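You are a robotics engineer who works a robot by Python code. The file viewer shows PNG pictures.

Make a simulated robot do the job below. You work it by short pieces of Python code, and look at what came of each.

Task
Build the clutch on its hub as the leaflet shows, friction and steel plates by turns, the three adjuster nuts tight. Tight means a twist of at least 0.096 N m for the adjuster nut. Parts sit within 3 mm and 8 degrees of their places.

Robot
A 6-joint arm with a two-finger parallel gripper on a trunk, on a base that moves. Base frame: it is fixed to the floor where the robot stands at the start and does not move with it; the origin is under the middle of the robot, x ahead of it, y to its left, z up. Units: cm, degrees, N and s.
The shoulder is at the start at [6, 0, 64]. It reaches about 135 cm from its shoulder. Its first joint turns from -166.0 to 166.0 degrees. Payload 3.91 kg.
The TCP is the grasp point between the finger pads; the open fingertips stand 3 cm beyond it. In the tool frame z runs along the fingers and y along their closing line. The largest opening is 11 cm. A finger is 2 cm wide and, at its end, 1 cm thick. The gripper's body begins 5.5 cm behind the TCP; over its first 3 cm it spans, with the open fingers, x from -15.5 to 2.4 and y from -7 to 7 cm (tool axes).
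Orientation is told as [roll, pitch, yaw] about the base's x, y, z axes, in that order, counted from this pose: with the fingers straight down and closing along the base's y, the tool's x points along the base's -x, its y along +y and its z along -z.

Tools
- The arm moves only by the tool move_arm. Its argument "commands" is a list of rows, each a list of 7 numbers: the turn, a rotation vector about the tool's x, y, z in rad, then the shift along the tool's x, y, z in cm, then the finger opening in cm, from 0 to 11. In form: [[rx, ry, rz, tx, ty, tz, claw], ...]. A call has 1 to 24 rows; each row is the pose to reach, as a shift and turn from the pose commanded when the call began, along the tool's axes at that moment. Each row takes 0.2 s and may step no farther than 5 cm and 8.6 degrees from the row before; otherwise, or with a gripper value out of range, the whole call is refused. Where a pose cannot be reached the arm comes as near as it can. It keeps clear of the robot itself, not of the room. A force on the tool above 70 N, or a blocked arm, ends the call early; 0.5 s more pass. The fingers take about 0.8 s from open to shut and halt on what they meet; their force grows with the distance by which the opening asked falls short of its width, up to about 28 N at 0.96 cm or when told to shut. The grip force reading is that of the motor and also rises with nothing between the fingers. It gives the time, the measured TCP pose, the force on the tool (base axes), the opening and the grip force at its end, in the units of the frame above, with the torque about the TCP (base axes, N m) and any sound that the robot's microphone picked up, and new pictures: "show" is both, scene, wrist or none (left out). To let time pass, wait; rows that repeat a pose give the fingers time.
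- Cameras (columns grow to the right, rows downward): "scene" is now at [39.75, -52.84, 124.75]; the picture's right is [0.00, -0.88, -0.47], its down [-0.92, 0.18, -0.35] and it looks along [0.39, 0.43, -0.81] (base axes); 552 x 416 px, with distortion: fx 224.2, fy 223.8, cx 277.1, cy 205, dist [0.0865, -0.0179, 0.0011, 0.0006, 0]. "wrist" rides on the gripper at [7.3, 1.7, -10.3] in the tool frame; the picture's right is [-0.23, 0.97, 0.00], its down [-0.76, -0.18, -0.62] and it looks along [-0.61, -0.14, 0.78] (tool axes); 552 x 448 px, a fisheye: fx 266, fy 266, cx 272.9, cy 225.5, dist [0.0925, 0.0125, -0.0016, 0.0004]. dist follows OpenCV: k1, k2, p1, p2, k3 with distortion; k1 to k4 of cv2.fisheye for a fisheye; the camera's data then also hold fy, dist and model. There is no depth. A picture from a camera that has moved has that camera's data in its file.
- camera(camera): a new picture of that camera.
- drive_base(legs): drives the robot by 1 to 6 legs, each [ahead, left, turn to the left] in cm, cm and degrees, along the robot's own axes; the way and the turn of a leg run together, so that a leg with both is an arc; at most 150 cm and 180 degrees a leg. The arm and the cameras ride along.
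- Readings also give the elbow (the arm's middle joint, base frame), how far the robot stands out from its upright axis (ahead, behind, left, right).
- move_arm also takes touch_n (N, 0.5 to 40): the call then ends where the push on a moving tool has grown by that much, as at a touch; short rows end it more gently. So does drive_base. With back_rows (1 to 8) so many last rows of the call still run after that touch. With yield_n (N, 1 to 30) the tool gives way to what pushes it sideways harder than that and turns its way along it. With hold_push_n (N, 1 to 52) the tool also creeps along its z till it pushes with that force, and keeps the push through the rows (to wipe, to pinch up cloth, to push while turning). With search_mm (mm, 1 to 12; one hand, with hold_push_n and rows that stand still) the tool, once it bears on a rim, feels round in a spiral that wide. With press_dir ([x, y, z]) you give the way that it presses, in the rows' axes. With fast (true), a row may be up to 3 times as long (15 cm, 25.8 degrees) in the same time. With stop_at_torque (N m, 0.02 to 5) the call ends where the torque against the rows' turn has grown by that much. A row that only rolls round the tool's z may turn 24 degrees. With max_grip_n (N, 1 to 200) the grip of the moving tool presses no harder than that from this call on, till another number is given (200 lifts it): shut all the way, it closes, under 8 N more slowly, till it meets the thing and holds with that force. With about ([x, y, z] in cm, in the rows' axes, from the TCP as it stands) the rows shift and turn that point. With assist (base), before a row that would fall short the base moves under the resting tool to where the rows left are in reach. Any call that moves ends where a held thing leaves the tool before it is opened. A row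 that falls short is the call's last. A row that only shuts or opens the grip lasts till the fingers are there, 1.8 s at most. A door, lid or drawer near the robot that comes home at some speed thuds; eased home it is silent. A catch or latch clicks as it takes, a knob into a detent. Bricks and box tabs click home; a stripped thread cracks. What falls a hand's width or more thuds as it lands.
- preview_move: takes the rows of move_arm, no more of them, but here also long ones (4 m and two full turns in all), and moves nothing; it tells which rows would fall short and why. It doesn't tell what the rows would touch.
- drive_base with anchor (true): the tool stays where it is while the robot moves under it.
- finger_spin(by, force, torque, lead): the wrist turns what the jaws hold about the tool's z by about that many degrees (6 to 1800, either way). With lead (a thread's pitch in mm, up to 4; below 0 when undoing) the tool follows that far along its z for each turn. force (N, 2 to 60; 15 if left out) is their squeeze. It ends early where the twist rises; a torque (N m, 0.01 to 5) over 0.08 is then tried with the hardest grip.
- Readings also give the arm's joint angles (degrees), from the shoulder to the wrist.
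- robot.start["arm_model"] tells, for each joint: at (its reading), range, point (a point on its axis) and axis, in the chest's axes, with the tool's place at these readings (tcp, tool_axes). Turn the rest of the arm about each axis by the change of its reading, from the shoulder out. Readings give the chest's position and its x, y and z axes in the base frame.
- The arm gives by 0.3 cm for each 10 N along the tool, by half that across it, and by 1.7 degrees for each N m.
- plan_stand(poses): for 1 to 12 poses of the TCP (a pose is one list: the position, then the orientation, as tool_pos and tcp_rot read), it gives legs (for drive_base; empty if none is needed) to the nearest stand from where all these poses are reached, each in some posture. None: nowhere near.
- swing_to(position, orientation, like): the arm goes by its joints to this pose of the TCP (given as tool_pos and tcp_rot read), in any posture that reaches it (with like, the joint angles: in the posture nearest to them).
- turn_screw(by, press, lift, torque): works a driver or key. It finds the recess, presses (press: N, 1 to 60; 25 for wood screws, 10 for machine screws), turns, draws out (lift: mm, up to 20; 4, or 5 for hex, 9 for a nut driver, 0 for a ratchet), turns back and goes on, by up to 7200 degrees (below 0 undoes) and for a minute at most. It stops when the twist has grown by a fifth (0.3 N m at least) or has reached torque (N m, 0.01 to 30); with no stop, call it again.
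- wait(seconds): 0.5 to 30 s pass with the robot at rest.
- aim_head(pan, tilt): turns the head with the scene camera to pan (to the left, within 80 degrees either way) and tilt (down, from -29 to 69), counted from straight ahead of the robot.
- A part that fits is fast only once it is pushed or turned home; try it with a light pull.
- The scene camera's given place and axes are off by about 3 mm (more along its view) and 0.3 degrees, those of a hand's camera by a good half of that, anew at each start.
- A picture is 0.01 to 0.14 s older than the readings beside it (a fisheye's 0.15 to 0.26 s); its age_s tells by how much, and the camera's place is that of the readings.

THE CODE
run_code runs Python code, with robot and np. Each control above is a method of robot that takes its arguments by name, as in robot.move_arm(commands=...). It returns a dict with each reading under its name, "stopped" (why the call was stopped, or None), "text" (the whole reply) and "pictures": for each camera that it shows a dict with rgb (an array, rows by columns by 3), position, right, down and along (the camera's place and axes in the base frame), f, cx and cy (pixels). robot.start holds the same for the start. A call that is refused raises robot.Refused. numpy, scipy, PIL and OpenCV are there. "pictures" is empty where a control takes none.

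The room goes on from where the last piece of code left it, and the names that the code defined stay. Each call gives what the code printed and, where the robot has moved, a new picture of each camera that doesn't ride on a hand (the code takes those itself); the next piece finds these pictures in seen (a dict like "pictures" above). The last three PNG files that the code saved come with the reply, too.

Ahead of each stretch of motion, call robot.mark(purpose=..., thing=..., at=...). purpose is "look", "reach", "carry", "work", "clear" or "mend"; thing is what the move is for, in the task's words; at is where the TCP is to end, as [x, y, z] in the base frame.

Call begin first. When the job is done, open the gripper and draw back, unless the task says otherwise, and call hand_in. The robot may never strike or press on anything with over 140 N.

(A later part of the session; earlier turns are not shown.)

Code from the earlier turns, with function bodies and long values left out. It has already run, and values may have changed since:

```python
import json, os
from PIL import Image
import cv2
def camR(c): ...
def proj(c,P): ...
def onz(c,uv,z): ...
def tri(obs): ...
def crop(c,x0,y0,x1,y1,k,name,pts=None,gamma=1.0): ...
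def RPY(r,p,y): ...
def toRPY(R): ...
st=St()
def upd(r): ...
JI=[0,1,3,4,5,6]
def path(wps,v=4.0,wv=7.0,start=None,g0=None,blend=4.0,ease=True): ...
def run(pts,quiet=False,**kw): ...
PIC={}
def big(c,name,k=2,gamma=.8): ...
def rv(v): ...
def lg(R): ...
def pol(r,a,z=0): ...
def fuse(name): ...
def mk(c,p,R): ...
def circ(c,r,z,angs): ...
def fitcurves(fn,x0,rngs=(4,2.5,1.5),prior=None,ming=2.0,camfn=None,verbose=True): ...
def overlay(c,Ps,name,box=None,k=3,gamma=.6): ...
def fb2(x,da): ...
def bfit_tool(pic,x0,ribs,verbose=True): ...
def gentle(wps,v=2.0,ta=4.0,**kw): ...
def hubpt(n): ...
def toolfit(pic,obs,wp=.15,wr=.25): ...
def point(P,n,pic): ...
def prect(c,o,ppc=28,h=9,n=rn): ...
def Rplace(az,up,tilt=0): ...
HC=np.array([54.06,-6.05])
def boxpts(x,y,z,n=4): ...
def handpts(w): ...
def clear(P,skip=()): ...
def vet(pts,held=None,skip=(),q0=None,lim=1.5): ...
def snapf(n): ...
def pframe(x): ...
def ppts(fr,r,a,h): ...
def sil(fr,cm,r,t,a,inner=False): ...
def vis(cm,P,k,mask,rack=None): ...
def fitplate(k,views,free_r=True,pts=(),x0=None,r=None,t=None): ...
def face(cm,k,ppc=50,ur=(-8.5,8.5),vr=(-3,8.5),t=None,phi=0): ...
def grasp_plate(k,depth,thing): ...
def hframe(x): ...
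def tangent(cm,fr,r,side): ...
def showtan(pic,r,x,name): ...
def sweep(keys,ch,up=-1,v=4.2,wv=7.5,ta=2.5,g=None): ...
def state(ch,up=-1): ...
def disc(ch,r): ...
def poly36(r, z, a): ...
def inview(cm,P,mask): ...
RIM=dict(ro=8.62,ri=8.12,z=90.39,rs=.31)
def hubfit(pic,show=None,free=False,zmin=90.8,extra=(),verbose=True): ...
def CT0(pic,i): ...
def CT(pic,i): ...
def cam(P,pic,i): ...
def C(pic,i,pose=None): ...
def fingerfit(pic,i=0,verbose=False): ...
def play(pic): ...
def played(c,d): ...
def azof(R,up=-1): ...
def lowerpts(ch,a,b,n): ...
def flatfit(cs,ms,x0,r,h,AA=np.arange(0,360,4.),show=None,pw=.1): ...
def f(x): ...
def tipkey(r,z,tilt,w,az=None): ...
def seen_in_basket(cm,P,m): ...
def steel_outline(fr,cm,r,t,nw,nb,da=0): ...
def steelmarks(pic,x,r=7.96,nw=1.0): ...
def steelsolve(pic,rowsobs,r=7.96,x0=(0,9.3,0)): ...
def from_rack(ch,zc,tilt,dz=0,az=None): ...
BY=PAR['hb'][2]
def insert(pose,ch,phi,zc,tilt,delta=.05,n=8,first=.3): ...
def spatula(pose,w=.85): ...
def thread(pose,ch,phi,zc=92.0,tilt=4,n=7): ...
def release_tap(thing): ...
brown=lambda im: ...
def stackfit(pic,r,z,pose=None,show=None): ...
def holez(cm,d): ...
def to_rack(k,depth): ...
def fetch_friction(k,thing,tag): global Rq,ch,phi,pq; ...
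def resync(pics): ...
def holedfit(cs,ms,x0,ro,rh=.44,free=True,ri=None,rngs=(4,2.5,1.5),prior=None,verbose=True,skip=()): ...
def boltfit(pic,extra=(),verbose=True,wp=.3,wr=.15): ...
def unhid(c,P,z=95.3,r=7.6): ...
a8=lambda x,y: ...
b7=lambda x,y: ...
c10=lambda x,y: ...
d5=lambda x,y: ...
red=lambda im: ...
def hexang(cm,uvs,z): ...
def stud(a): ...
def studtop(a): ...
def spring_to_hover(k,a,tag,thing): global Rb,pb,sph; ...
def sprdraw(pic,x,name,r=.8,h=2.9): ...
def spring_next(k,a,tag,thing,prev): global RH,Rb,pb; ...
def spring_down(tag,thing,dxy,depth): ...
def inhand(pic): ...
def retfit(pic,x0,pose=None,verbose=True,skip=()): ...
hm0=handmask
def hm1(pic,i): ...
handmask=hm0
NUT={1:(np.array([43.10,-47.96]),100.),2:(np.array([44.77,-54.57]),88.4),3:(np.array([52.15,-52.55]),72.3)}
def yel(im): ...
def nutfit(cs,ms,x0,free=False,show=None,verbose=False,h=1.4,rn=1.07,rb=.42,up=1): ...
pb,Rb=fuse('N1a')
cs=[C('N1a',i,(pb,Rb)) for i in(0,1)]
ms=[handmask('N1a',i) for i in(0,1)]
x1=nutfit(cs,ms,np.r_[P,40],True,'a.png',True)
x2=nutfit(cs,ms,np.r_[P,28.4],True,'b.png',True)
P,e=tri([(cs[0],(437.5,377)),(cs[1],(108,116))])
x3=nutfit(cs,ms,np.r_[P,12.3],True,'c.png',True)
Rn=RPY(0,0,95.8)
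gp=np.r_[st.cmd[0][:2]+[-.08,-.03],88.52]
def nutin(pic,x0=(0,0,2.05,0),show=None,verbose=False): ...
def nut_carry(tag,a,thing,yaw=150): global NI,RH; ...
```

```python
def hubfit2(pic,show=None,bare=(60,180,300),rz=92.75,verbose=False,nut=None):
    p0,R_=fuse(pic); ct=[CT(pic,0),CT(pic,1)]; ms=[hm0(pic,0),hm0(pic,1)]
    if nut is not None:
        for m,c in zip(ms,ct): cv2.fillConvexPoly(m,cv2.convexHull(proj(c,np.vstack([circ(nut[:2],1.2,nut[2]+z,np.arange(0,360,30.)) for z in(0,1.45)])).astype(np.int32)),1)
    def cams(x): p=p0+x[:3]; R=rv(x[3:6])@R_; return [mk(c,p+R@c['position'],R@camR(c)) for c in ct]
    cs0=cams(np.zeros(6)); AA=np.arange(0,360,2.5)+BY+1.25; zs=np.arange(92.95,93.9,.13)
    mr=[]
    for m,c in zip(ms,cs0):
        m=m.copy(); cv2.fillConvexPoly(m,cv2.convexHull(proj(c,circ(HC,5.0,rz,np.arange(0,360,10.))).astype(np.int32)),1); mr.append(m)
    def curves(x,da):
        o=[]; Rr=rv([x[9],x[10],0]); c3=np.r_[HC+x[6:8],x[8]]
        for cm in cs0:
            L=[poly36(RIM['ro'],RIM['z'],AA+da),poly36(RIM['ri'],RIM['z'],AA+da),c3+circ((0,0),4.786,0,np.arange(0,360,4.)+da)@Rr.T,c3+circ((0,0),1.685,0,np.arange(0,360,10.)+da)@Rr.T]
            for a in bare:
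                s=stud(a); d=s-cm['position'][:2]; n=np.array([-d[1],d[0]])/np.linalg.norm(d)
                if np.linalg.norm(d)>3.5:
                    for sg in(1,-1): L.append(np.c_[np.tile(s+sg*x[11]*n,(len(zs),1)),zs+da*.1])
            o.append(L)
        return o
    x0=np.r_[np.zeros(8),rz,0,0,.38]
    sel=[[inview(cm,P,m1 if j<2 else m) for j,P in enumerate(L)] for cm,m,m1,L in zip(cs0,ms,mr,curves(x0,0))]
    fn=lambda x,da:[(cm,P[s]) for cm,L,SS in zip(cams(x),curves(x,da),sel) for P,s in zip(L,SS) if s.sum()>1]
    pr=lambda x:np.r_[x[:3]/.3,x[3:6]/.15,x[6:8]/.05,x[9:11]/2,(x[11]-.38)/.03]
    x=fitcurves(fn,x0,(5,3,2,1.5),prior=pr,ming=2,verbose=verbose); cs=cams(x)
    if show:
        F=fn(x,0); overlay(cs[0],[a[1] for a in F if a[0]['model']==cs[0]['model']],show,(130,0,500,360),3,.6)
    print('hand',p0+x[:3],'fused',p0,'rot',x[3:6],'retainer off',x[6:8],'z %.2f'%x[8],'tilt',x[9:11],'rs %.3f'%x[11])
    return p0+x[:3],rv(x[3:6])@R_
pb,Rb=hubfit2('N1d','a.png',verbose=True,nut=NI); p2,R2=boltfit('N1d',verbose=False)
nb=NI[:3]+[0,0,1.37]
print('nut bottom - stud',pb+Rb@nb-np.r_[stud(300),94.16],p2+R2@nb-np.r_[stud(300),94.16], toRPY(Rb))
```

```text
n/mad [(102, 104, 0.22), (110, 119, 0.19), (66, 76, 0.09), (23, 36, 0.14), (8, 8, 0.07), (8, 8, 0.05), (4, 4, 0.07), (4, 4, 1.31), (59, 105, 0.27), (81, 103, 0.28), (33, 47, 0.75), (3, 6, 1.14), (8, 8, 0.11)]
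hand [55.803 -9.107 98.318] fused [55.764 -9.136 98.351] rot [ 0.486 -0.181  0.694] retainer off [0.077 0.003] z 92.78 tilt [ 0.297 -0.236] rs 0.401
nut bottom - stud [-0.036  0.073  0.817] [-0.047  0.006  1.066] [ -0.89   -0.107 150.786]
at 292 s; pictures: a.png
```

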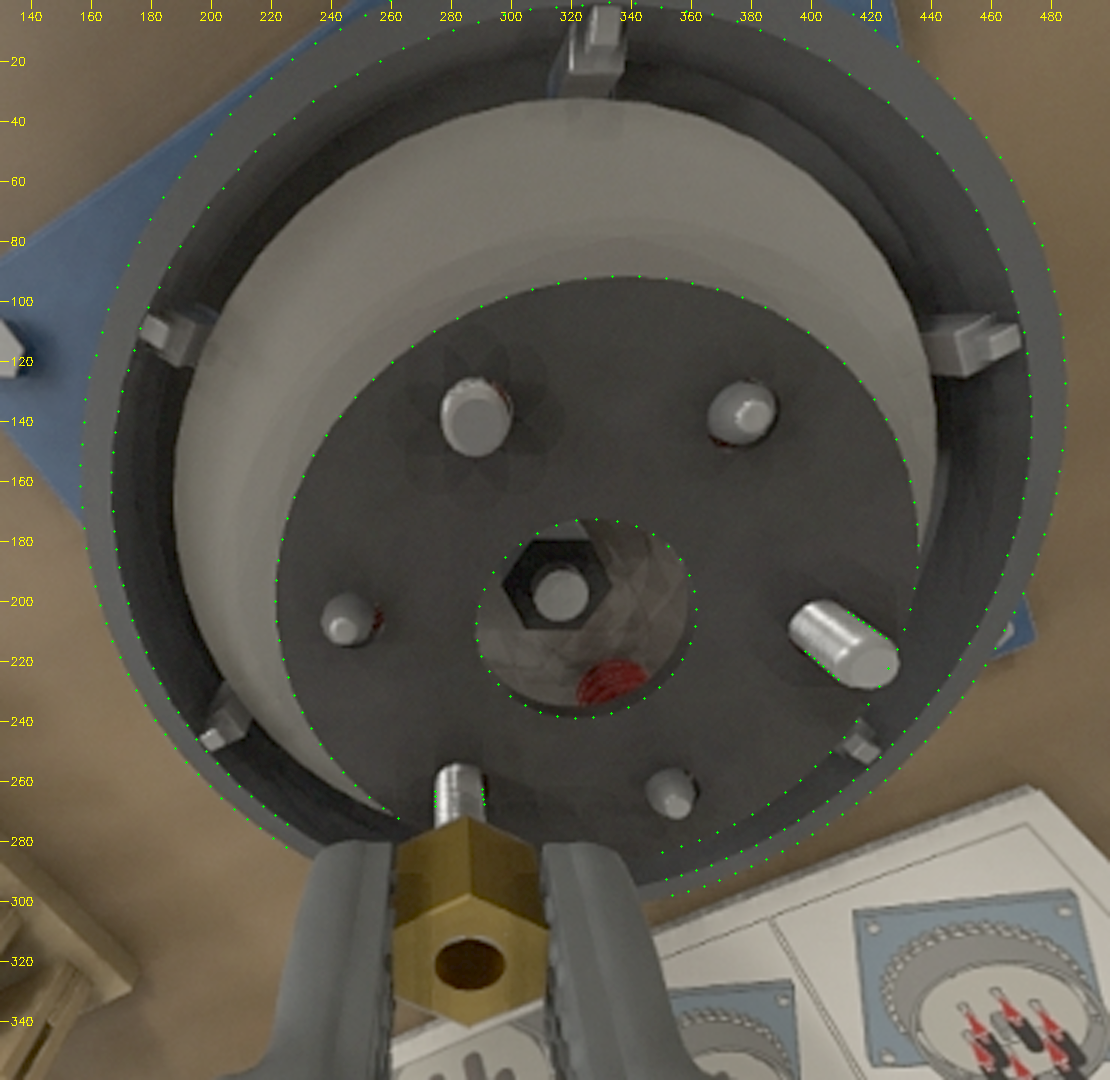

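```python
p=st.cmd[0]+[.03,-.05,0]; z0=st.p[2]
robot.mark(purpose='carry',thing='adjuster nut 1',at=[p[0],p[1],97.3])
pts=path([((p[0],p[1],97.9),RH,0,.2),((p[0],p[1],96.6),RH,0,.12)],blend=.1,ease=False)
r=run(pts,touch_n=4); snapf('N1e'); print(r['text'])
NI=nutin('N1e',show='a.png'); print(NI); pb,Rb=hubfit2('N1e',nut=NI); print('nut bottom - stud',pb+Rb@(NI[:3]+[0,0,1.37])-np.r_[stud(300),94.16])
```

```text
t 295.6 pos [55.85, -9.12, 96.87] rot [-0.4, -0.1, 150.1] F [0.4, -1.1, 1.4] T [-0.04, 0.0, 0.01] w 1.8 ff 27.9 q [10.6, -8.5, 0.0, 109.4, 0.4, 78.9, -160.7] stop stopped in row 13: the force on the tool changed by as much as was asked; the commanded pose now lies on the row's line, as far along as the tool got
   > joints allow a turn about the tool's z of: [330.0, -10.0]
   > stopped in row 13: the force on the tool changed by as much as was asked; the commanded pose now lies on the row's line, as far along as the tool got
time_s: 295.6
tool_pos: [55.85, -9.12, 96.87]
tcp_rot: [-0.4, -0.1, 150.1]
wrist_force: [0.4, -1.1, 1.4]
wrist_torque: [-0.04, 0.0, 0.01]
grip_width: 1.8
finger_force: 27.9
joint angles: [10.6, -8.5, 0.0, 109.4, 0.4, 78.9, -160.7]
elbow: [1.86, 0.87, 123.39]
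joints allow a turn about the tool's z of: [330.0, -10.0]
robot x, y, heading: [-0.09, -0.09, 0.2]
stands out: [63.8, 30.5, 30.5, 30.5]
chest position: [6.23, -0.03, 63.88]
chest axes: [[1.0, -0.0001, -0.0022], [0.0001, 1.0, 0.0003], [0.0022, -0.0003, 1.0]]
head pan, tilt: [0.0, 23.1]
stopped in row 13: the force on the tool changed by as much as was asked; the commanded pose now lies on the row's line, as far along as the tool got
[-0.017  0.095  1.974 -1.368]
hand [55.87  -9.168 96.767] fused [55.811 -9.147 96.863] rot [ 0.394 -0.084  0.832] retainer off [ 0.076 -0.004] z 92.79 tilt [ 0.31  -0.168] rs 0.401
nut bottom - stud [ 0.011  0.005 -0.737]
at 296 s; pictures: scene, a.png
```

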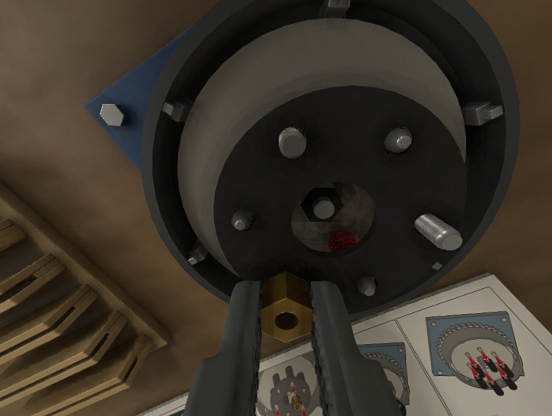

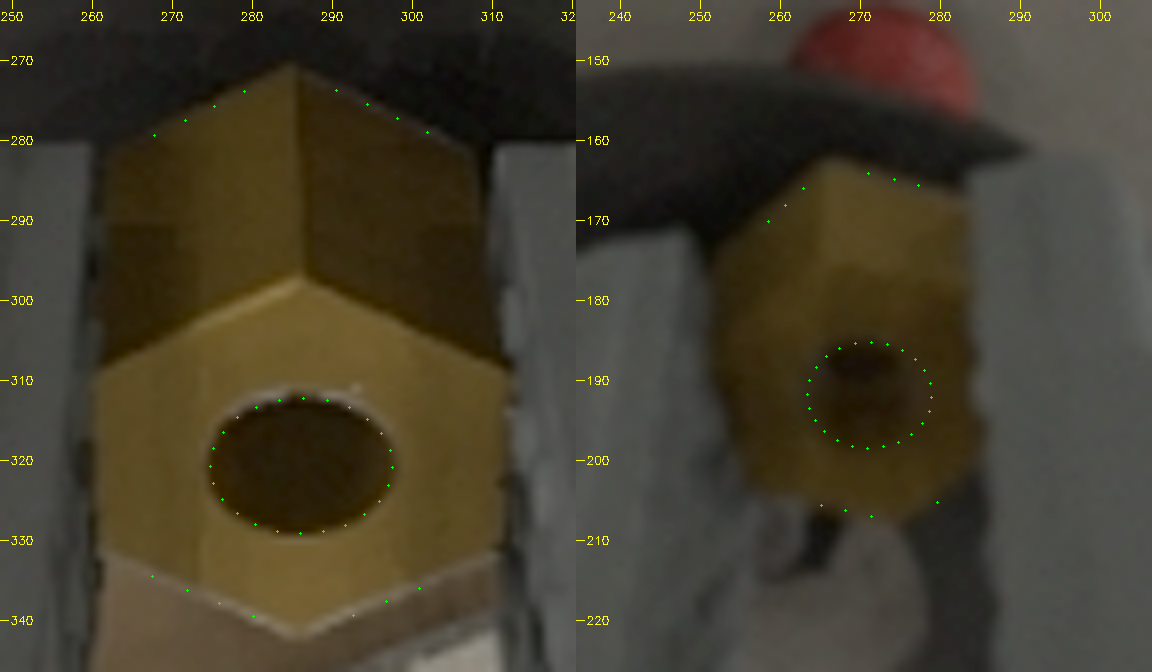

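```python
robot.mark(purpose='work',thing='adjuster nut 1',at=st.p.tolist())
angs=np.r_[6,18,np.arange(36,300,21),296,304]
r=robot.move_arm(commands=[[0,0,float(np.radians(a)),0,0,0,0] for a in angs],hold_push_n=4,stop_at_torque=0.12); upd(r); st.cmd=(st.p.copy(),st.R.copy()); print(r['text'])
snapf('N1f'); NI=nutin('N1f',show='a.png'); print(NI); pb,Rb=hubfit2('N1f',nut=NI); print('nut bottom - stud',pb+Rb@(NI[:3]+[0,0,1.37])-np.r_[stud(300),94.16])
```

```text
time_s: 300.4
tool_pos: [55.78, -9.09, 96.55]
tcp_rot: [0.2, 0.1, -153.8]
wrist_force: [-0.8, 2.7, 3.3]
wrist_torque: [0.02, 0.04, 0.08]
grip_width: 1.8
finger_force: 28.9
joint angles: [10.5, -8.6, 0.0, 109.6, 0.1, 78.6, 143.3]
elbow: [1.86, 0.87, 123.39]
joints allow a turn about the tool's z of: [20.0, -310.0]
robot x, y, heading: [-0.09, -0.09, 0.2]
stands out: [65.6, 30.5, 30.5, 30.5]
chest position: [6.22, -0.01, 63.89]
chest axes: [[1.0, 0.0001, -0.0021], [-0.0001, 1.0, 0.0], [0.0021, 0.0, 1.0]]
head pan, tilt: [0.0, 23.1]
[-0.027  0.038  1.984 -2.677]
hand [55.757 -9.148 96.665] fused [55.779 -9.149 96.624] rot [ 0.195 -0.052 -0.027] retainer off [0.092 0.051] z 92.77 tilt [0.511 0.053] rs 0.398
nut bottom - stud [-0.048  0.02  -0.849]
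at 300 s; pictures: scene, a.png
```

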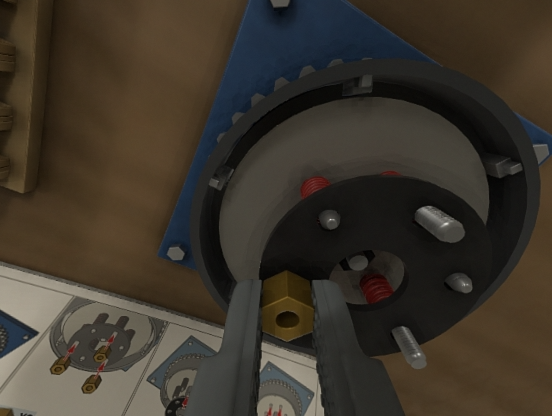

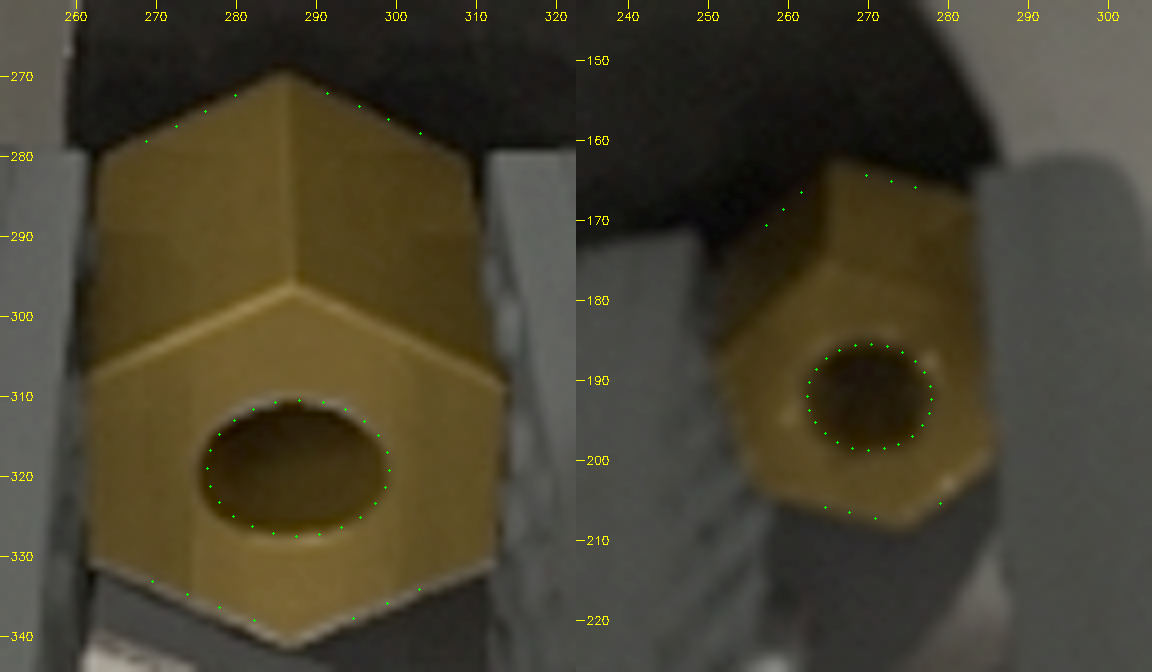

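```python
r=robot.wait(seconds=.5); print(r['wrist_force'],r['wrist_torque'])
robot.mark(purpose='work',thing='adjuster nut 1',at=[st.p[0],st.p[1],96.1])
r=robot.finger_spin(by=1800,force=15,lead=1.25); upd(r); st.cmd=(st.p.copy(),st.R.copy()); st.g=st.w; print(r['text'])
snapf('N1g'); big(PIC['N1g'][0],'b.png',2); big(PIC['N1g'][1],'c.png',2)
```

```text
[0.1, 2.4, 2.2] [0.03, 0.0, 0.04]
time_s: 365.3
tool_pos: [55.95, -9.14, 96.3]
tcp_rot: [-0.1, 0.2, -153.3]
wrist_force: [-0.6, 0.4, -0.4]
mean force: [-0.46, 0.01, -0.1]
wrist_torque: [-0.02, -0.01, 0.03]
grip_width: 2.93
finger_force: 0.2
joint angles: [10.5, -8.4, 0.0, 109.9, 0.2, 78.3, 142.8]
elbow: [1.97, 0.86, 123.17]
robot x, y, heading: [-0.09, -0.09, 0.2]
stands out: [65.6, 30.5, 30.5, 30.5]
chest position: [6.24, -0.03, 63.88]
chest axes: [[1.0, 0.0, -0.0023], [0.0, 1.0, 0.0003], [0.0023, -0.0003, 1.0]]
head pan, tilt: [0.0, 23.1]
fingers rolled: 1080.0
strokes: 7
at 365 s; pictures: scene, b.png, c.png
```

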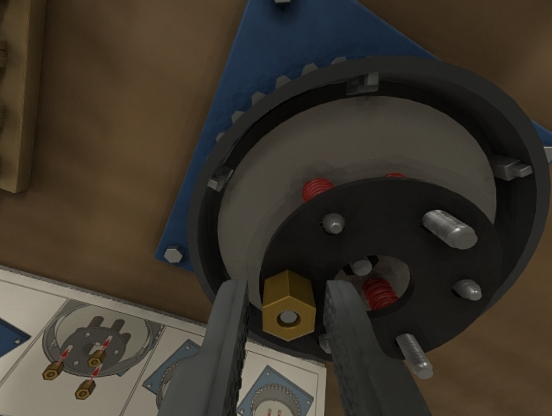

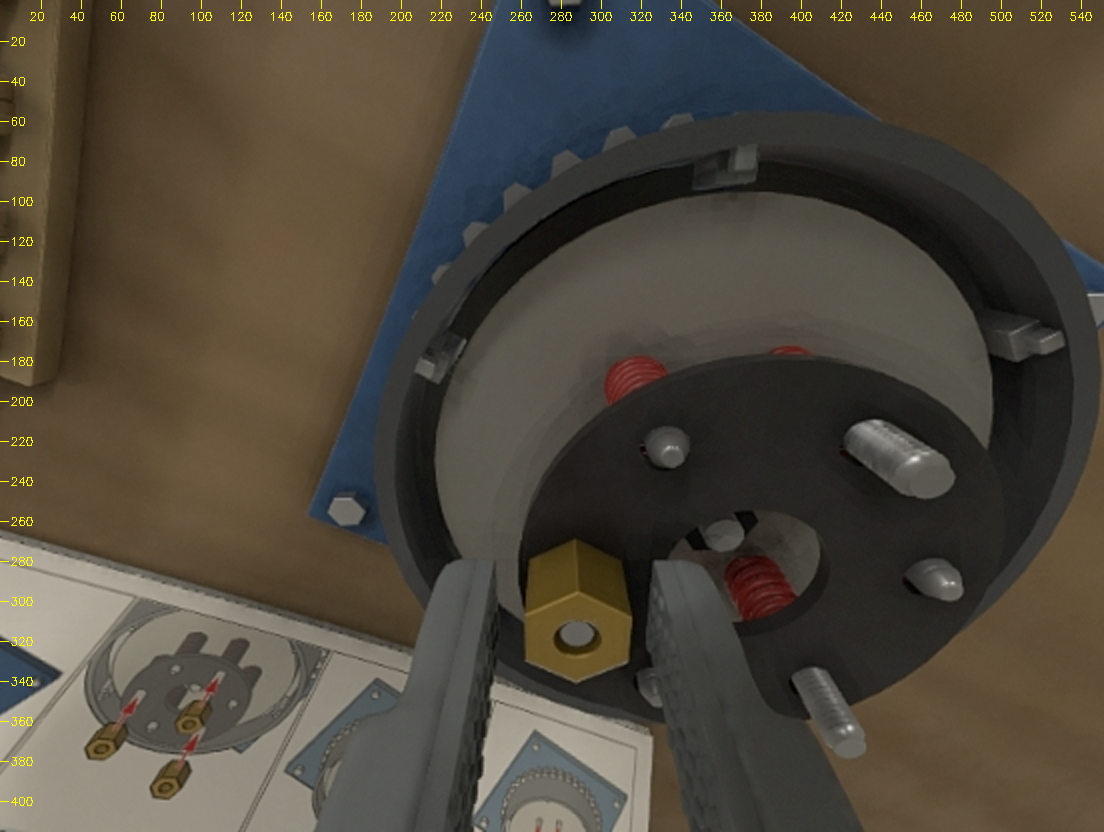

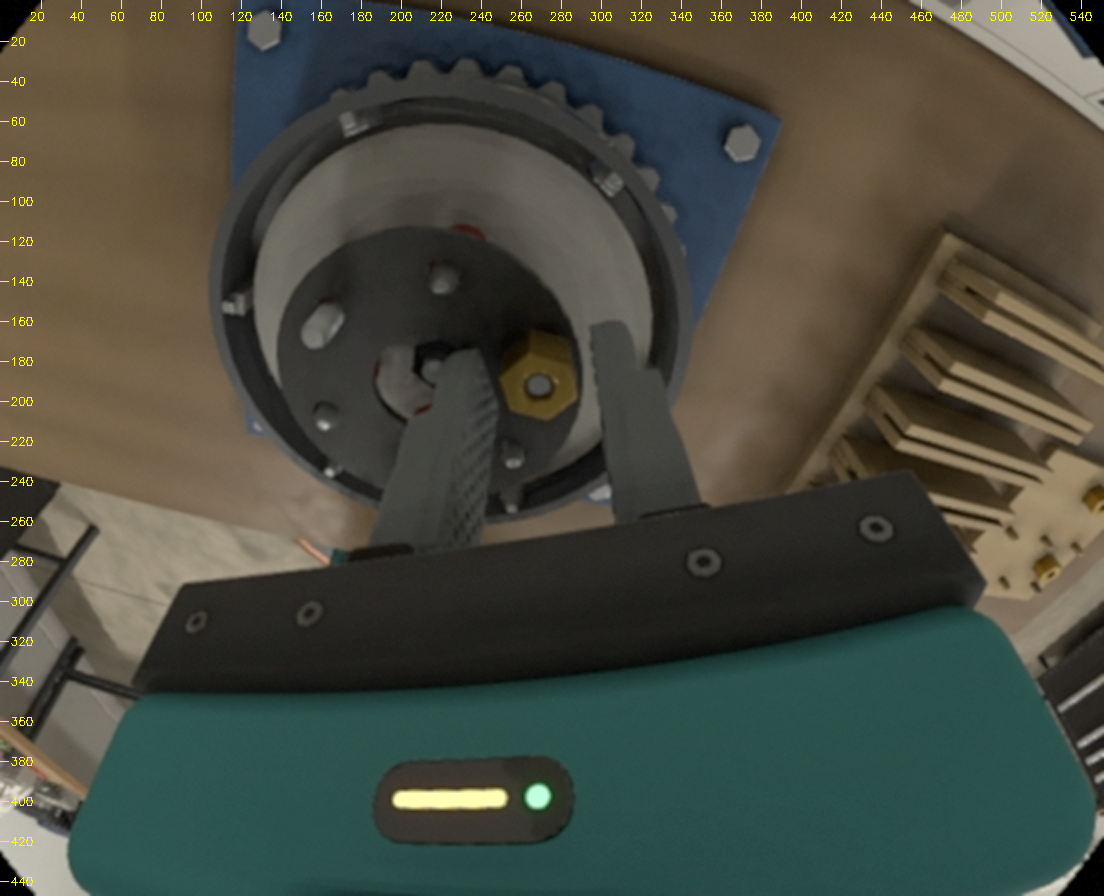

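```python
def nutstate(pic,a,bare,show='a.png'):
    NI=nutin(pic,show=show); pb,Rb=hubfit2(pic,nut=NI,bare=bare); top=pb+Rb@NI[:3]
    print('in hand',NI,'nut top',top,'off stud',top[:2]-stud(a),'bottom z %.2f'%(top[2]-1.37)); return NI,pb,Rb
NI,pb,Rb=nutstate('N1g',300,(60,180))
```

```text
hand [55.84  -9.134 96.285] fused [55.864 -9.162 96.321] rot [ 0.007  0.024 -0.07 ] retainer off [0.097 0.061] z 92.79 tilt [0.119 0.091] rs 0.400
in hand [-0.101 -0.022  1.963  0.029] nut top [55.744 -9.155 94.321] off stud [-0.069  0.051] bottom z 92.95
at 365 s; pictures: a.png
```

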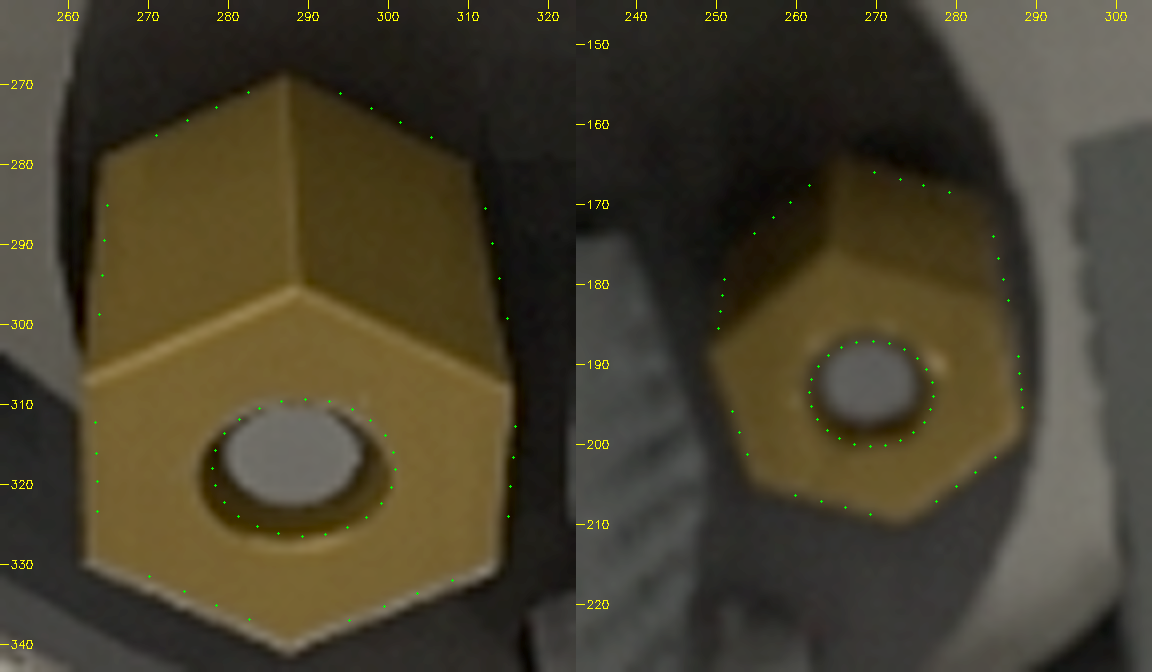

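```python
robot.mark(purpose='work',thing='adjuster nut 1',at=[st.p[0],st.p[1],96.1])
r=robot.finger_spin(by=1080,force=15,lead=1.25,torque=0.14); upd(r); st.cmd=(st.p.copy(),st.R.copy()); st.g=st.w; print(r['text'])
snapf('N1h'); big(PIC['N1h'][0],'b.png',2); NI,pb,Rb=nutstate('N1h',300,(60,180))
```

```text
time_s: 383.9
tool_pos: [56.0, -9.3, 96.2]
tcp_rot: [0.1, -0.4, 37.2]
wrist_force: [0.0, -1.2, 1.1]
mean force: [0.39, -0.07, -0.23]
wrist_torque: [0.02, 0.02, -0.01]
grip_width: 2.99
finger_force: 0.1
joint angles: [10.6, -8.4, 0.0, 109.9, 0.4, 78.2, -48.0]
elbow: [1.97, 0.86, 123.17]
robot x, y, heading: [-0.09, -0.09, 0.2]
stands out: [67.0, 30.5, 30.5, 30.5]
chest position: [6.24, -0.03, 63.88]
chest axes: [[1.0, 0.0, -0.0023], [0.0, 1.0, 0.0002], [0.0023, -0.0002, 1.0]]
head pan, tilt: [0.0, 23.1]
fingers rolled: 38.0
strokes: 2
stopped: the twist at the wrist rose to the torque asked for
hand [55.87  -9.195 96.223] fused [55.921 -9.222 96.227] rot [ 0.064 -0.111  0.391] retainer off [0.062 0.048] z 92.81 tilt [0.048 0.004] rs 0.389
in hand [ 0.007  0.046  2.056 -3.358] nut top [55.846 -9.147 94.167] off stud [0.033 0.059] bottom z 92.80
at 384 s; pictures: scene, b.png, a.png
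```

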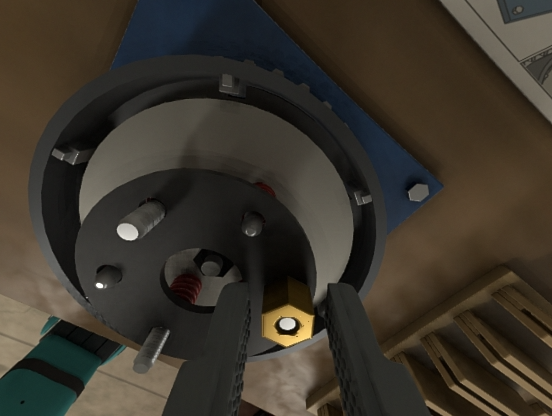

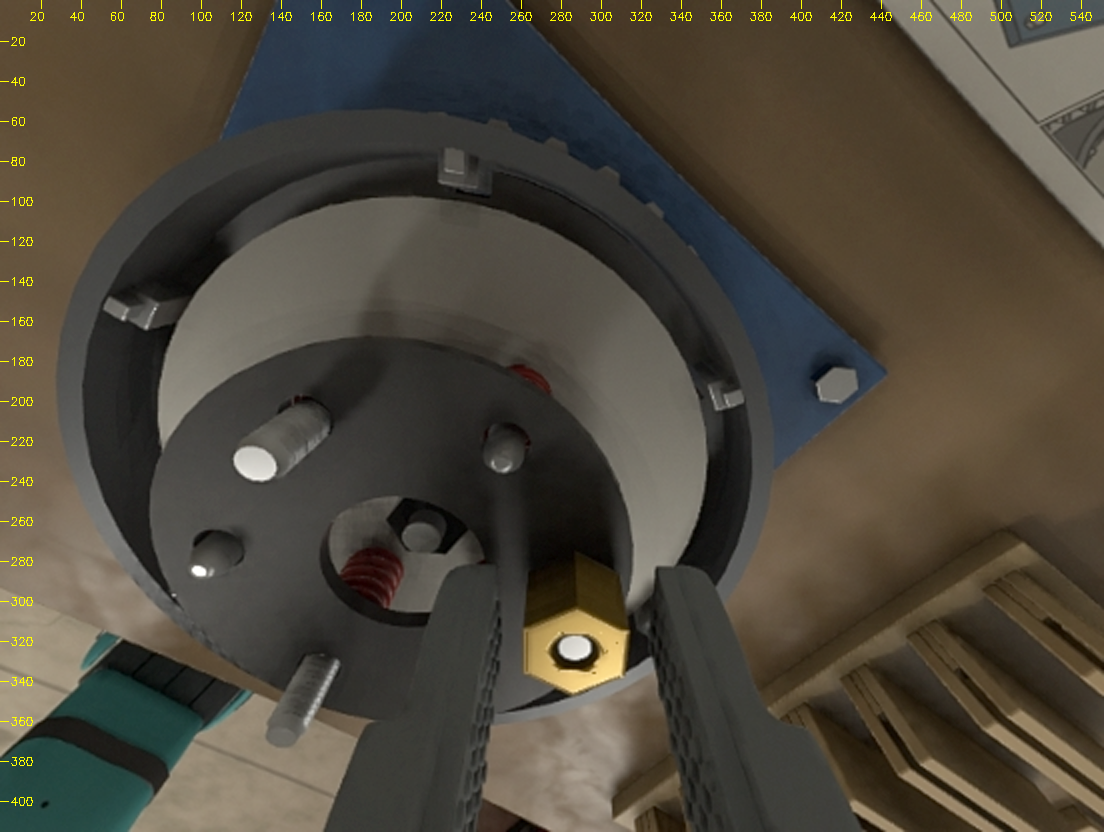

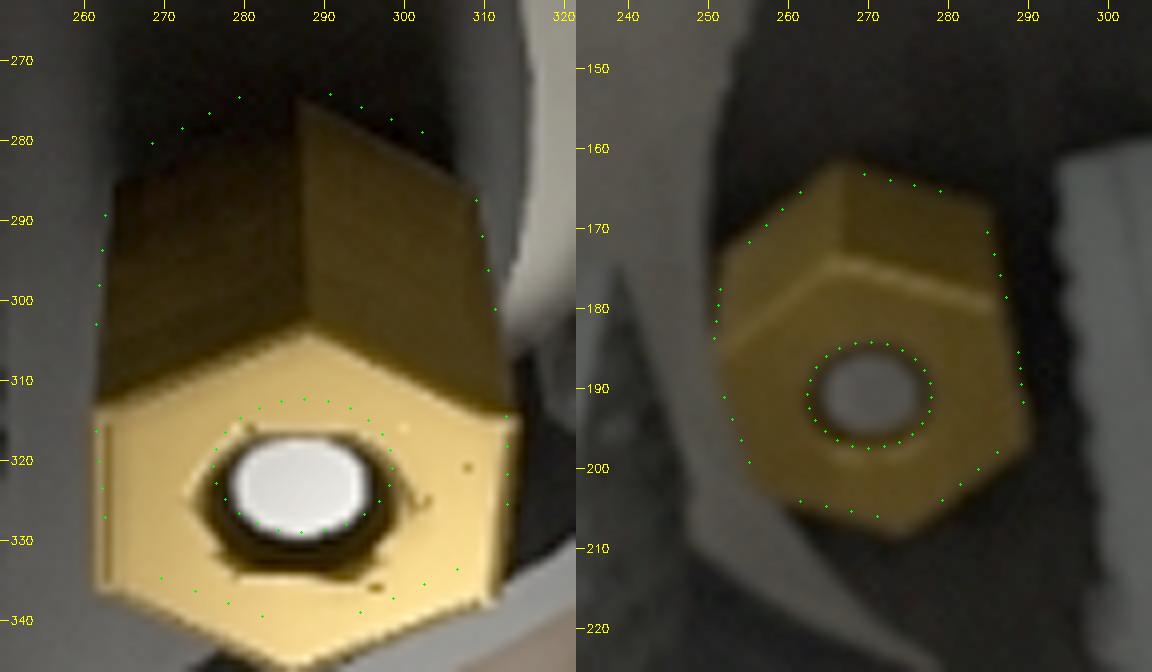

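```python
crop(PIC['N1h'][0],245,255,330,355,10,'a.png',gamma=.45); crop(PIC['N1h'][1],235,145,305,220,12,'b.png',gamma=.45)
cs=[C('N1h',i,(pb,Rb)) for i in(0,1)]
print('stud top',tri([(cs[0],(286.7,323.2)),(cs[1],(270.0,190.7))]))
print('nut top near vertex scene',onz(cs[0],[(288,304),(286.5,346.5),(261,313),(314.5,315),(311.5,338),(260.5,336.5)],94.2).round(2))
print('nut bottom',onz(cs[0],[(287,275),(263.7,285.5),(309,286.7)],92.8).round(2))
print('wrist top',onz(cs[1],[(266,174.5),(286.5,179.5),(290.5,197),(274,209),(254,203),(251,185.5)],94.2).round(2))
print('wrist bottom',onz(cs[1],[(266.5,161),(285.5,166.5),(252,172)],92.8).round(2))
```

```text
stud top (array([55.796, -9.169, 94.22 ]), [array([0.4, 0.1]), array([ 0.2, -0.1])])
nut top near vertex scene [[ 56.52  -8.64  94.2 ]
 [ 54.83  -9.91  94.2 ]
 [ 55.58  -8.13  94.2 ]
 [ 56.72  -9.71  94.2 ]
 [ 55.78 -10.37  94.2 ]
 [ 54.63  -8.81  94.2 ]]
nut bottom [[56.59 -8.59 92.8 ]
 [55.56 -8.16 92.8 ]
 [56.7  -9.7  92.8 ]]
wrist top [[ 55.01  -9.76  94.2 ]
 [ 54.84  -8.68  94.2 ]
 [ 55.72  -8.    94.2 ]
 [ 56.82  -8.48  94.2 ]
 [ 56.9   -9.65  94.2 ]
 [ 55.93 -10.22  94.2 ]]
wrist bottom [[ 54.92  -9.8   92.8 ]
 [ 54.78  -8.69  92.8 ]
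 [ 55.88 -10.27  92.8 ]]
at 384 s; pictures: a.png, b.png
```

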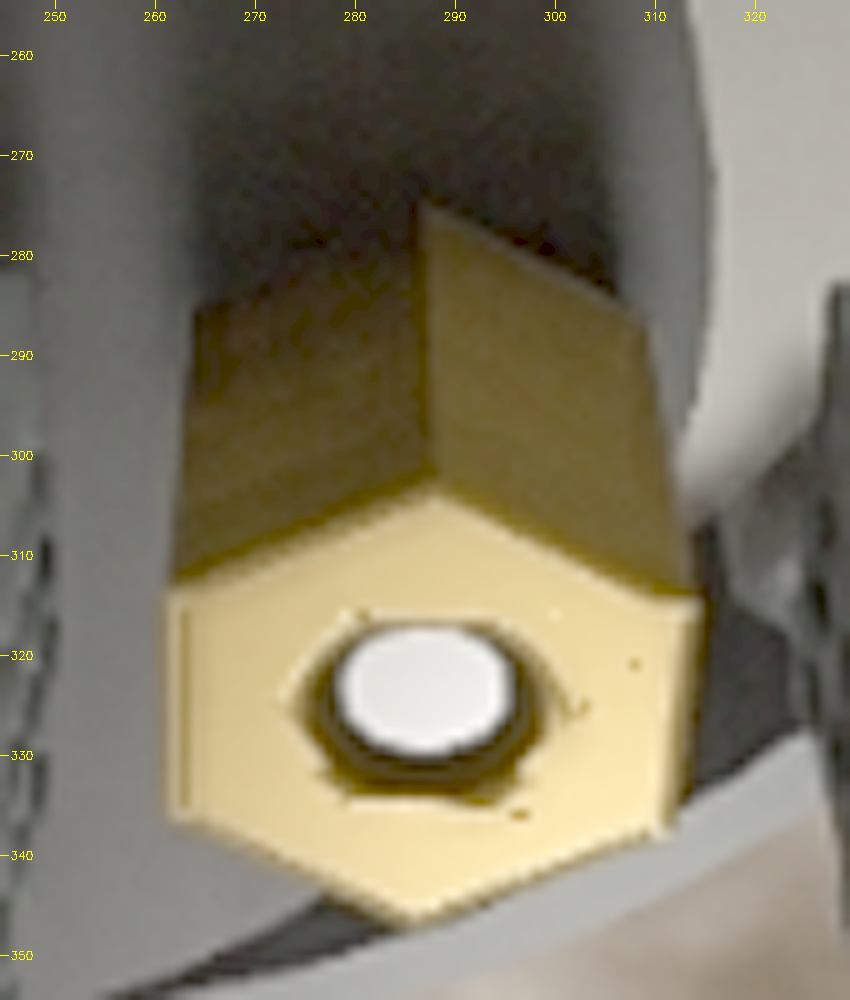

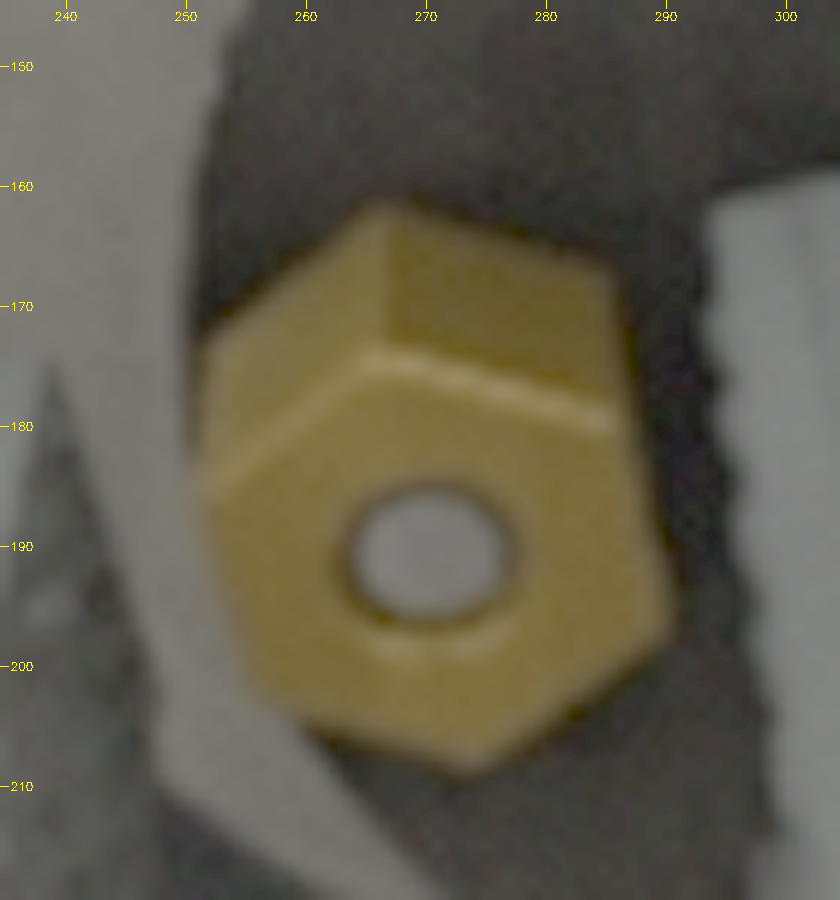

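```python
T=np.array([robot.wait(seconds=.5)['wrist_torque'] for _ in range(6)]); print(T, T.mean(0), T.std(0))
```

```text
[[ 0.   -0.02 -0.02]
 [ 0.03 -0.03  0.  ]
 [ 0.    0.02  0.05]
 [ 0.    0.   -0.02]
 [ 0.02 -0.03  0.02]
 [ 0.    0.01  0.  ]] [ 0.008 -0.008  0.005] [0.012 0.02  0.024]
at 387 s; pictures: scene
```

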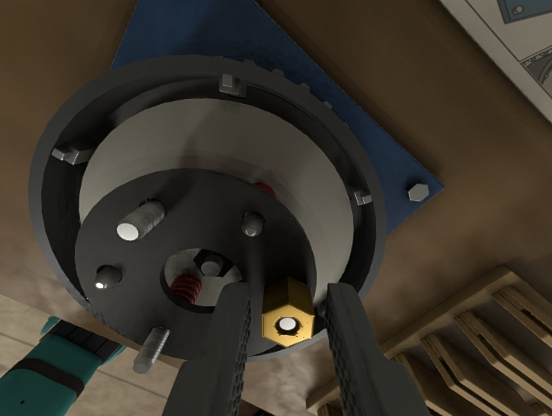

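```python
robot.mark(purpose='work',thing='adjuster nut 1',at=st.p.tolist())
r=robot.move_arm(commands=[[0,0,0,0,0,0,0]]); upd(r); print(r['grip_width'],r['finger_force'],r['wrist_force'],r['wrist_torque'],r['tcp_rot']); snapf('N1i')
r=robot.move_arm(commands=[[0,0,float(np.radians(a)),0,0,0,0] for a in np.arange(.5,6.1,.5)],stop_at_torque=0.13); upd(r); print(r['text'])
T=np.array([robot.wait(seconds=.5)['wrist_torque'] for _ in range(5)]); print(T[:,2], T.mean(0)); snapf('N1j')
crop(PIC['N1i'][0],245,255,330,355,8,'a.png',gamma=.6); crop(PIC['N1j'][0],245,255,330,355,8,'b.png',gamma=.6)
```

```text
1.85 28.2 [-2.6, -0.4, -0.3] [0.01, 0.05, -0.01] [0.1, -0.3, 37.2]
time_s: 388.6
tool_pos: [55.99, -9.25, 96.19]
tcp_rot: [0.3, -0.3, 36.6]
wrist_force: [1.3, 0.8, 0.1]
wrist_torque: [0.03, -0.05, -0.01]
grip_width: 1.84
finger_force: 28.1
joint angles: [10.6, -8.4, 0.0, 109.9, 0.4, 78.4, -47.2]
elbow: [1.86, 0.57, 123.43]
joints allow a turn about the tool's z of: [220.0, -120.0]
robot x, y, heading: [-0.09, -0.09, 0.2]
stands out: [67.1, 30.5, 30.5, 30.5]
chest position: [6.24, -0.02, 63.88]
chest axes: [[1.0, 0.0, -0.0023], [0.0, 1.0, 0.0002], [0.0023, -0.0002, 1.0]]
head pan, tilt: [0.0, 23.1]
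stopped in row 4: the torque grew by the amount asked; the commanded pose is now the measured one
[-0.06 -0.06 -0.02 -0.06 -0.03] [-0.004 -0.072 -0.046]
at 391 s; pictures: scene, a.png, b.png
```

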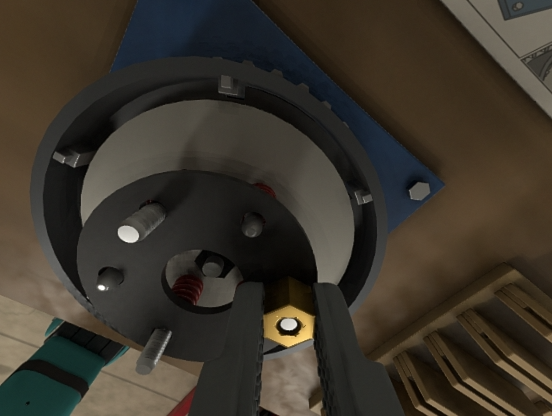

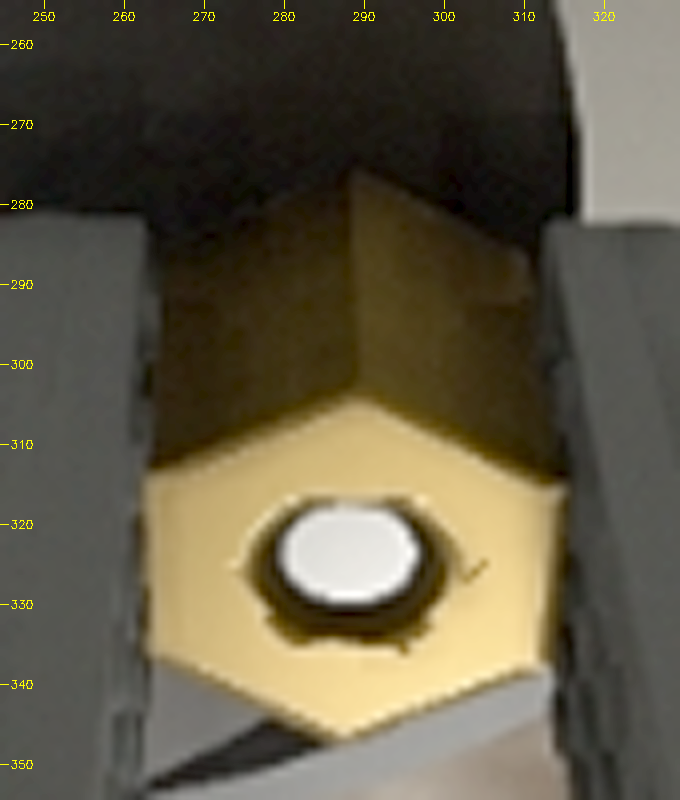

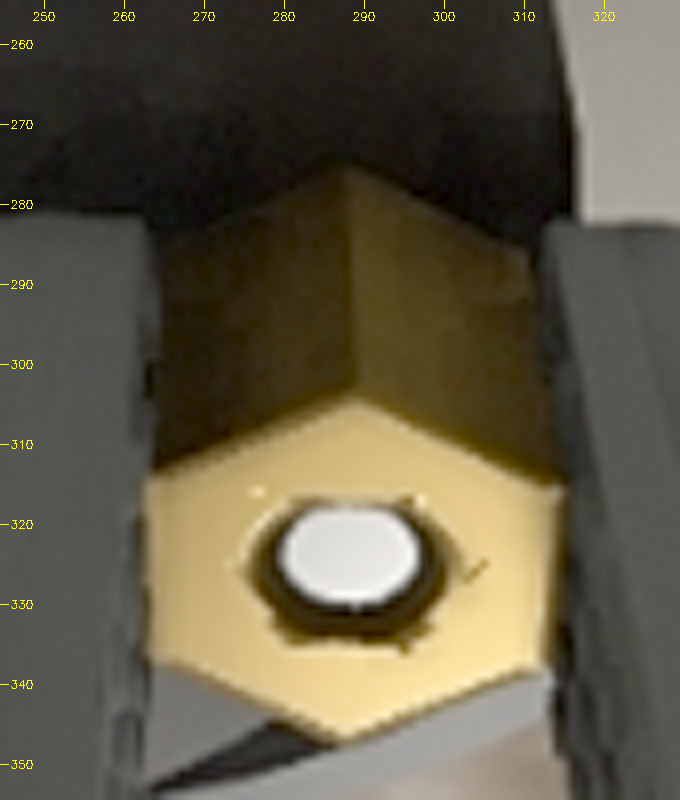

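```python
st.cmd=(st.p.copy(),st.R.copy()); st.g=0
def nut_reach(k,tag,thing,prev,opened=False):
    global xn
    p,Rc=st.cmd; nx,ny=NUT[k]; Rn=RPY(0,0,ny); hv=np.r_[nx,90.3]
    g=st.g if opened else 2.7
    # the turn goes the way that the wrist's range allows
    y0=toRPY(Rc)[2]; y0=y0+360*np.round((-(st.q[JI][-1]+st.q[JI][0])-y0)/360); ym=[y0+(ny-y0)*u for u in(.5,)]
    pts=path([((p[0],p[1],99.0),Rc,g,2.2),(((p[0]+hv[0])/2,-28,99),RPY(0,0,ym[0]),2.7),((hv[0],hv[1]+1.5,94),Rn,2.7),(hv,Rn,2.7,1.5)],v=4.5,wv=8,blend=1.0,g0=g)
    vet(pts,lim=.5)
    robot.mark(purpose='clear',thing=prev,at=[p[0],p[1],99.0])
    if not opened: run([(p,Rc,g)],quiet=True)
    robot.mark(purpose='reach',thing=thing,at=[nx[0],nx[1],88.45])
    r=run(pts+[pts[-1]]); snapf(tag+'a')
    pb,Rb=fuse(tag+'a'); cs=[C(tag+'a',i,(pb,Rb)) for i in(0,1)]; ms=[hm0(tag+'a',i) for i in(0,1)]
    xn=nutfit(cs,ms,np.r_[nx,86.43,ny],False,'a.png',True,h=1.4,rn=1.085,rb=.415); print('nut',xn,'hand',pb,toRPY(Rb),'diff',xn[:3]-pb)
print(st.q[JI], toRPY(st.R))
nut_reach(2,'N2','adjuster nut 2','adjuster nut 1')
```

```text
[ 10.6  -8.4 109.9   0.4  78.4 -47.2] [ 0.3 -0.3 36.6]
rows 17 q lo [  11.   -9.   97.    0.   73. -140.] hi [ 55.   8. 110.   1.  81. -47.] max step 10.0
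t 396.4 pos [44.82, -54.53, 90.33] rot [0.2, -0.2, 85.0] F [-0.6, -0.3, -0.3] T [0.02, 0.0, 0.0] w 2.73 ff 0.1 q [54.6, 8.0, 0.0, 98.4, 0.1, 73.7, -139.7] stop None
   > joints allow a turn about the tool's z of: [310.0, -30.0]
   cmd-meas [-0.089  0.014 -0.03 ] [-0.217 -0.182 -0.   ]
n/mad [(31, 32, 0.2), (22, 24, 0.51), (27, 28, 0.65), (24, 24, 0.33)]
nut [ 44.702 -54.54   86.431  87.229] hand [ 44.718 -54.457  90.314] [ 0.228 -0.195 84.988] diff [-0.016 -0.084 -3.883]
at 396 s; pictures: scene, a.png
```

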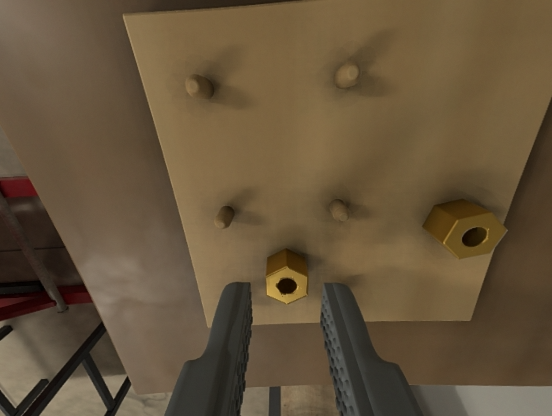

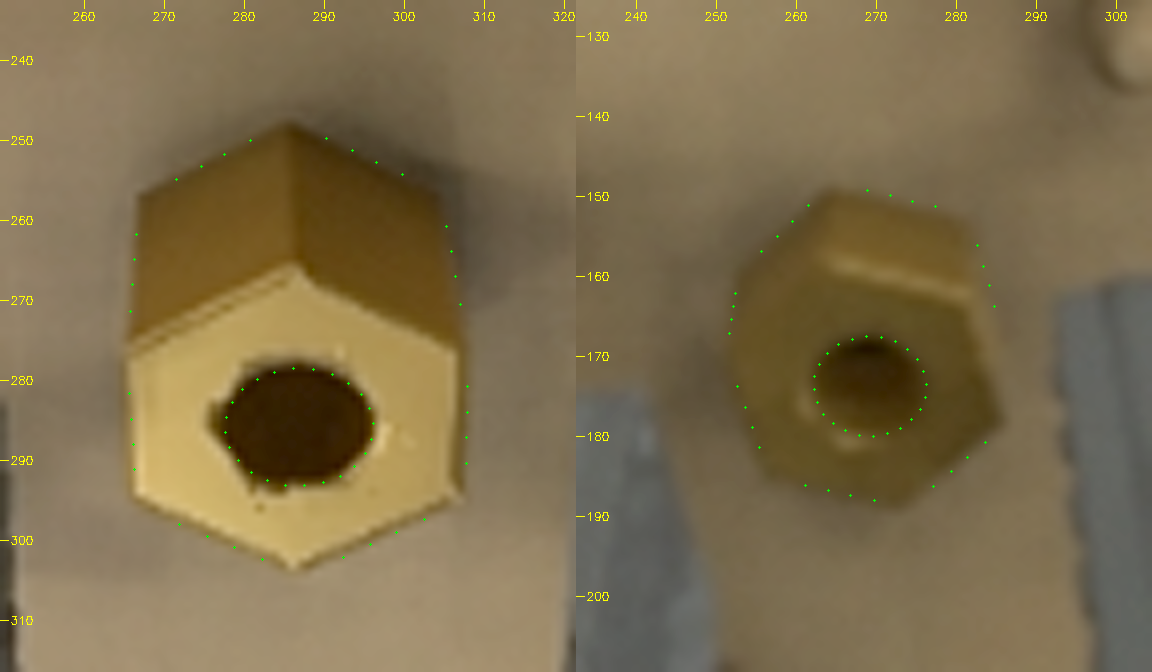

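```python
def nut_grab(tag,thing,yaw):
    pb,_=fuse(tag+'a'); Rn=RPY(0,0,yaw); gp=st.cmd[0]+(xn[:3]+[0,0,2.03]-pb)
    robot.mark(purpose='reach',thing=thing,at=gp.tolist())
    r=run(path([((gp[0],gp[1],89.7),Rn,2.7,1.0),(gp,Rn,2.7,1.0)],blend=.2),quiet=True); snapf(tag+'b'); ni=nutin(tag+'b'); print('before closing',ni); return ni
ni=nut_grab('N2','adjuster nut 2',87)
if np.abs(ni[:2]).max()<.15:
    nut_carry('N2',60,'adjuster nut 2',yaw=158)
    pb,Rb=hubfit2('N2d',nut=NI,bare=(60,180)); print('nut bottom - stud',pb+Rb@(NI[:3]+[0,0,1.37])-np.r_[stud(60),94.16])
```

```text
before closing [-0.006 -0.006  2.155  1.399]
t 398.3 pos [44.77, -54.57, 88.5] rot [0.2, -0.1, 87.3] F [0.0, 0.3, -0.1] T [0.02, 0.0, 0.0] w 1.83 ff 28.4 q [54.7, 8.3, 0.0, 99.8, 0.1, 71.8, -142.0] stop None
   > mean force: [-0.01, 0.17, -0.27]
   > joints allow a turn about the tool's z of: [310.0, -30.0]
   cmd-meas [-0.054 -0.03  -0.053] [-0.11  -0.195 -0.3  ]
rows 20 q lo [   3.  -10.   98.   -0.   72. -161.] hi [  55.    9.  109.    0.   83. -142.] max step 4.7
t 403.2 pos [55.78, -2.58, 98.48] rot [-0.1, 0.1, 157.9] F [-0.1, 0.0, 0.0] T [0.02, -0.01, -0.01] w 1.83 ff 28.0 q [3.1, -9.5, 0.0, 108.7, 0.0, 80.5, -161.1] stop None
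   > joints allow a turn about the tool's z of: [330.0, -10.0]
   cmd-meas [ 0.136 -0.374 -0.23 ] [-0.055  0.13   0.1  ]
nut in hand [-0.043  0.093  2.072  4.769]
hand [55.809 -2.737 98.383] fused [55.785 -2.724 98.396] rot [0.426 0.016 0.01 ] retainer off [0.082 0.061] z 92.67 tilt [-1.951  1.961] rs 0.399
nut bottom - stud [-0.172  0.173  0.779]
at 403 s; pictures: scene, a.png, b.png, c.png
```

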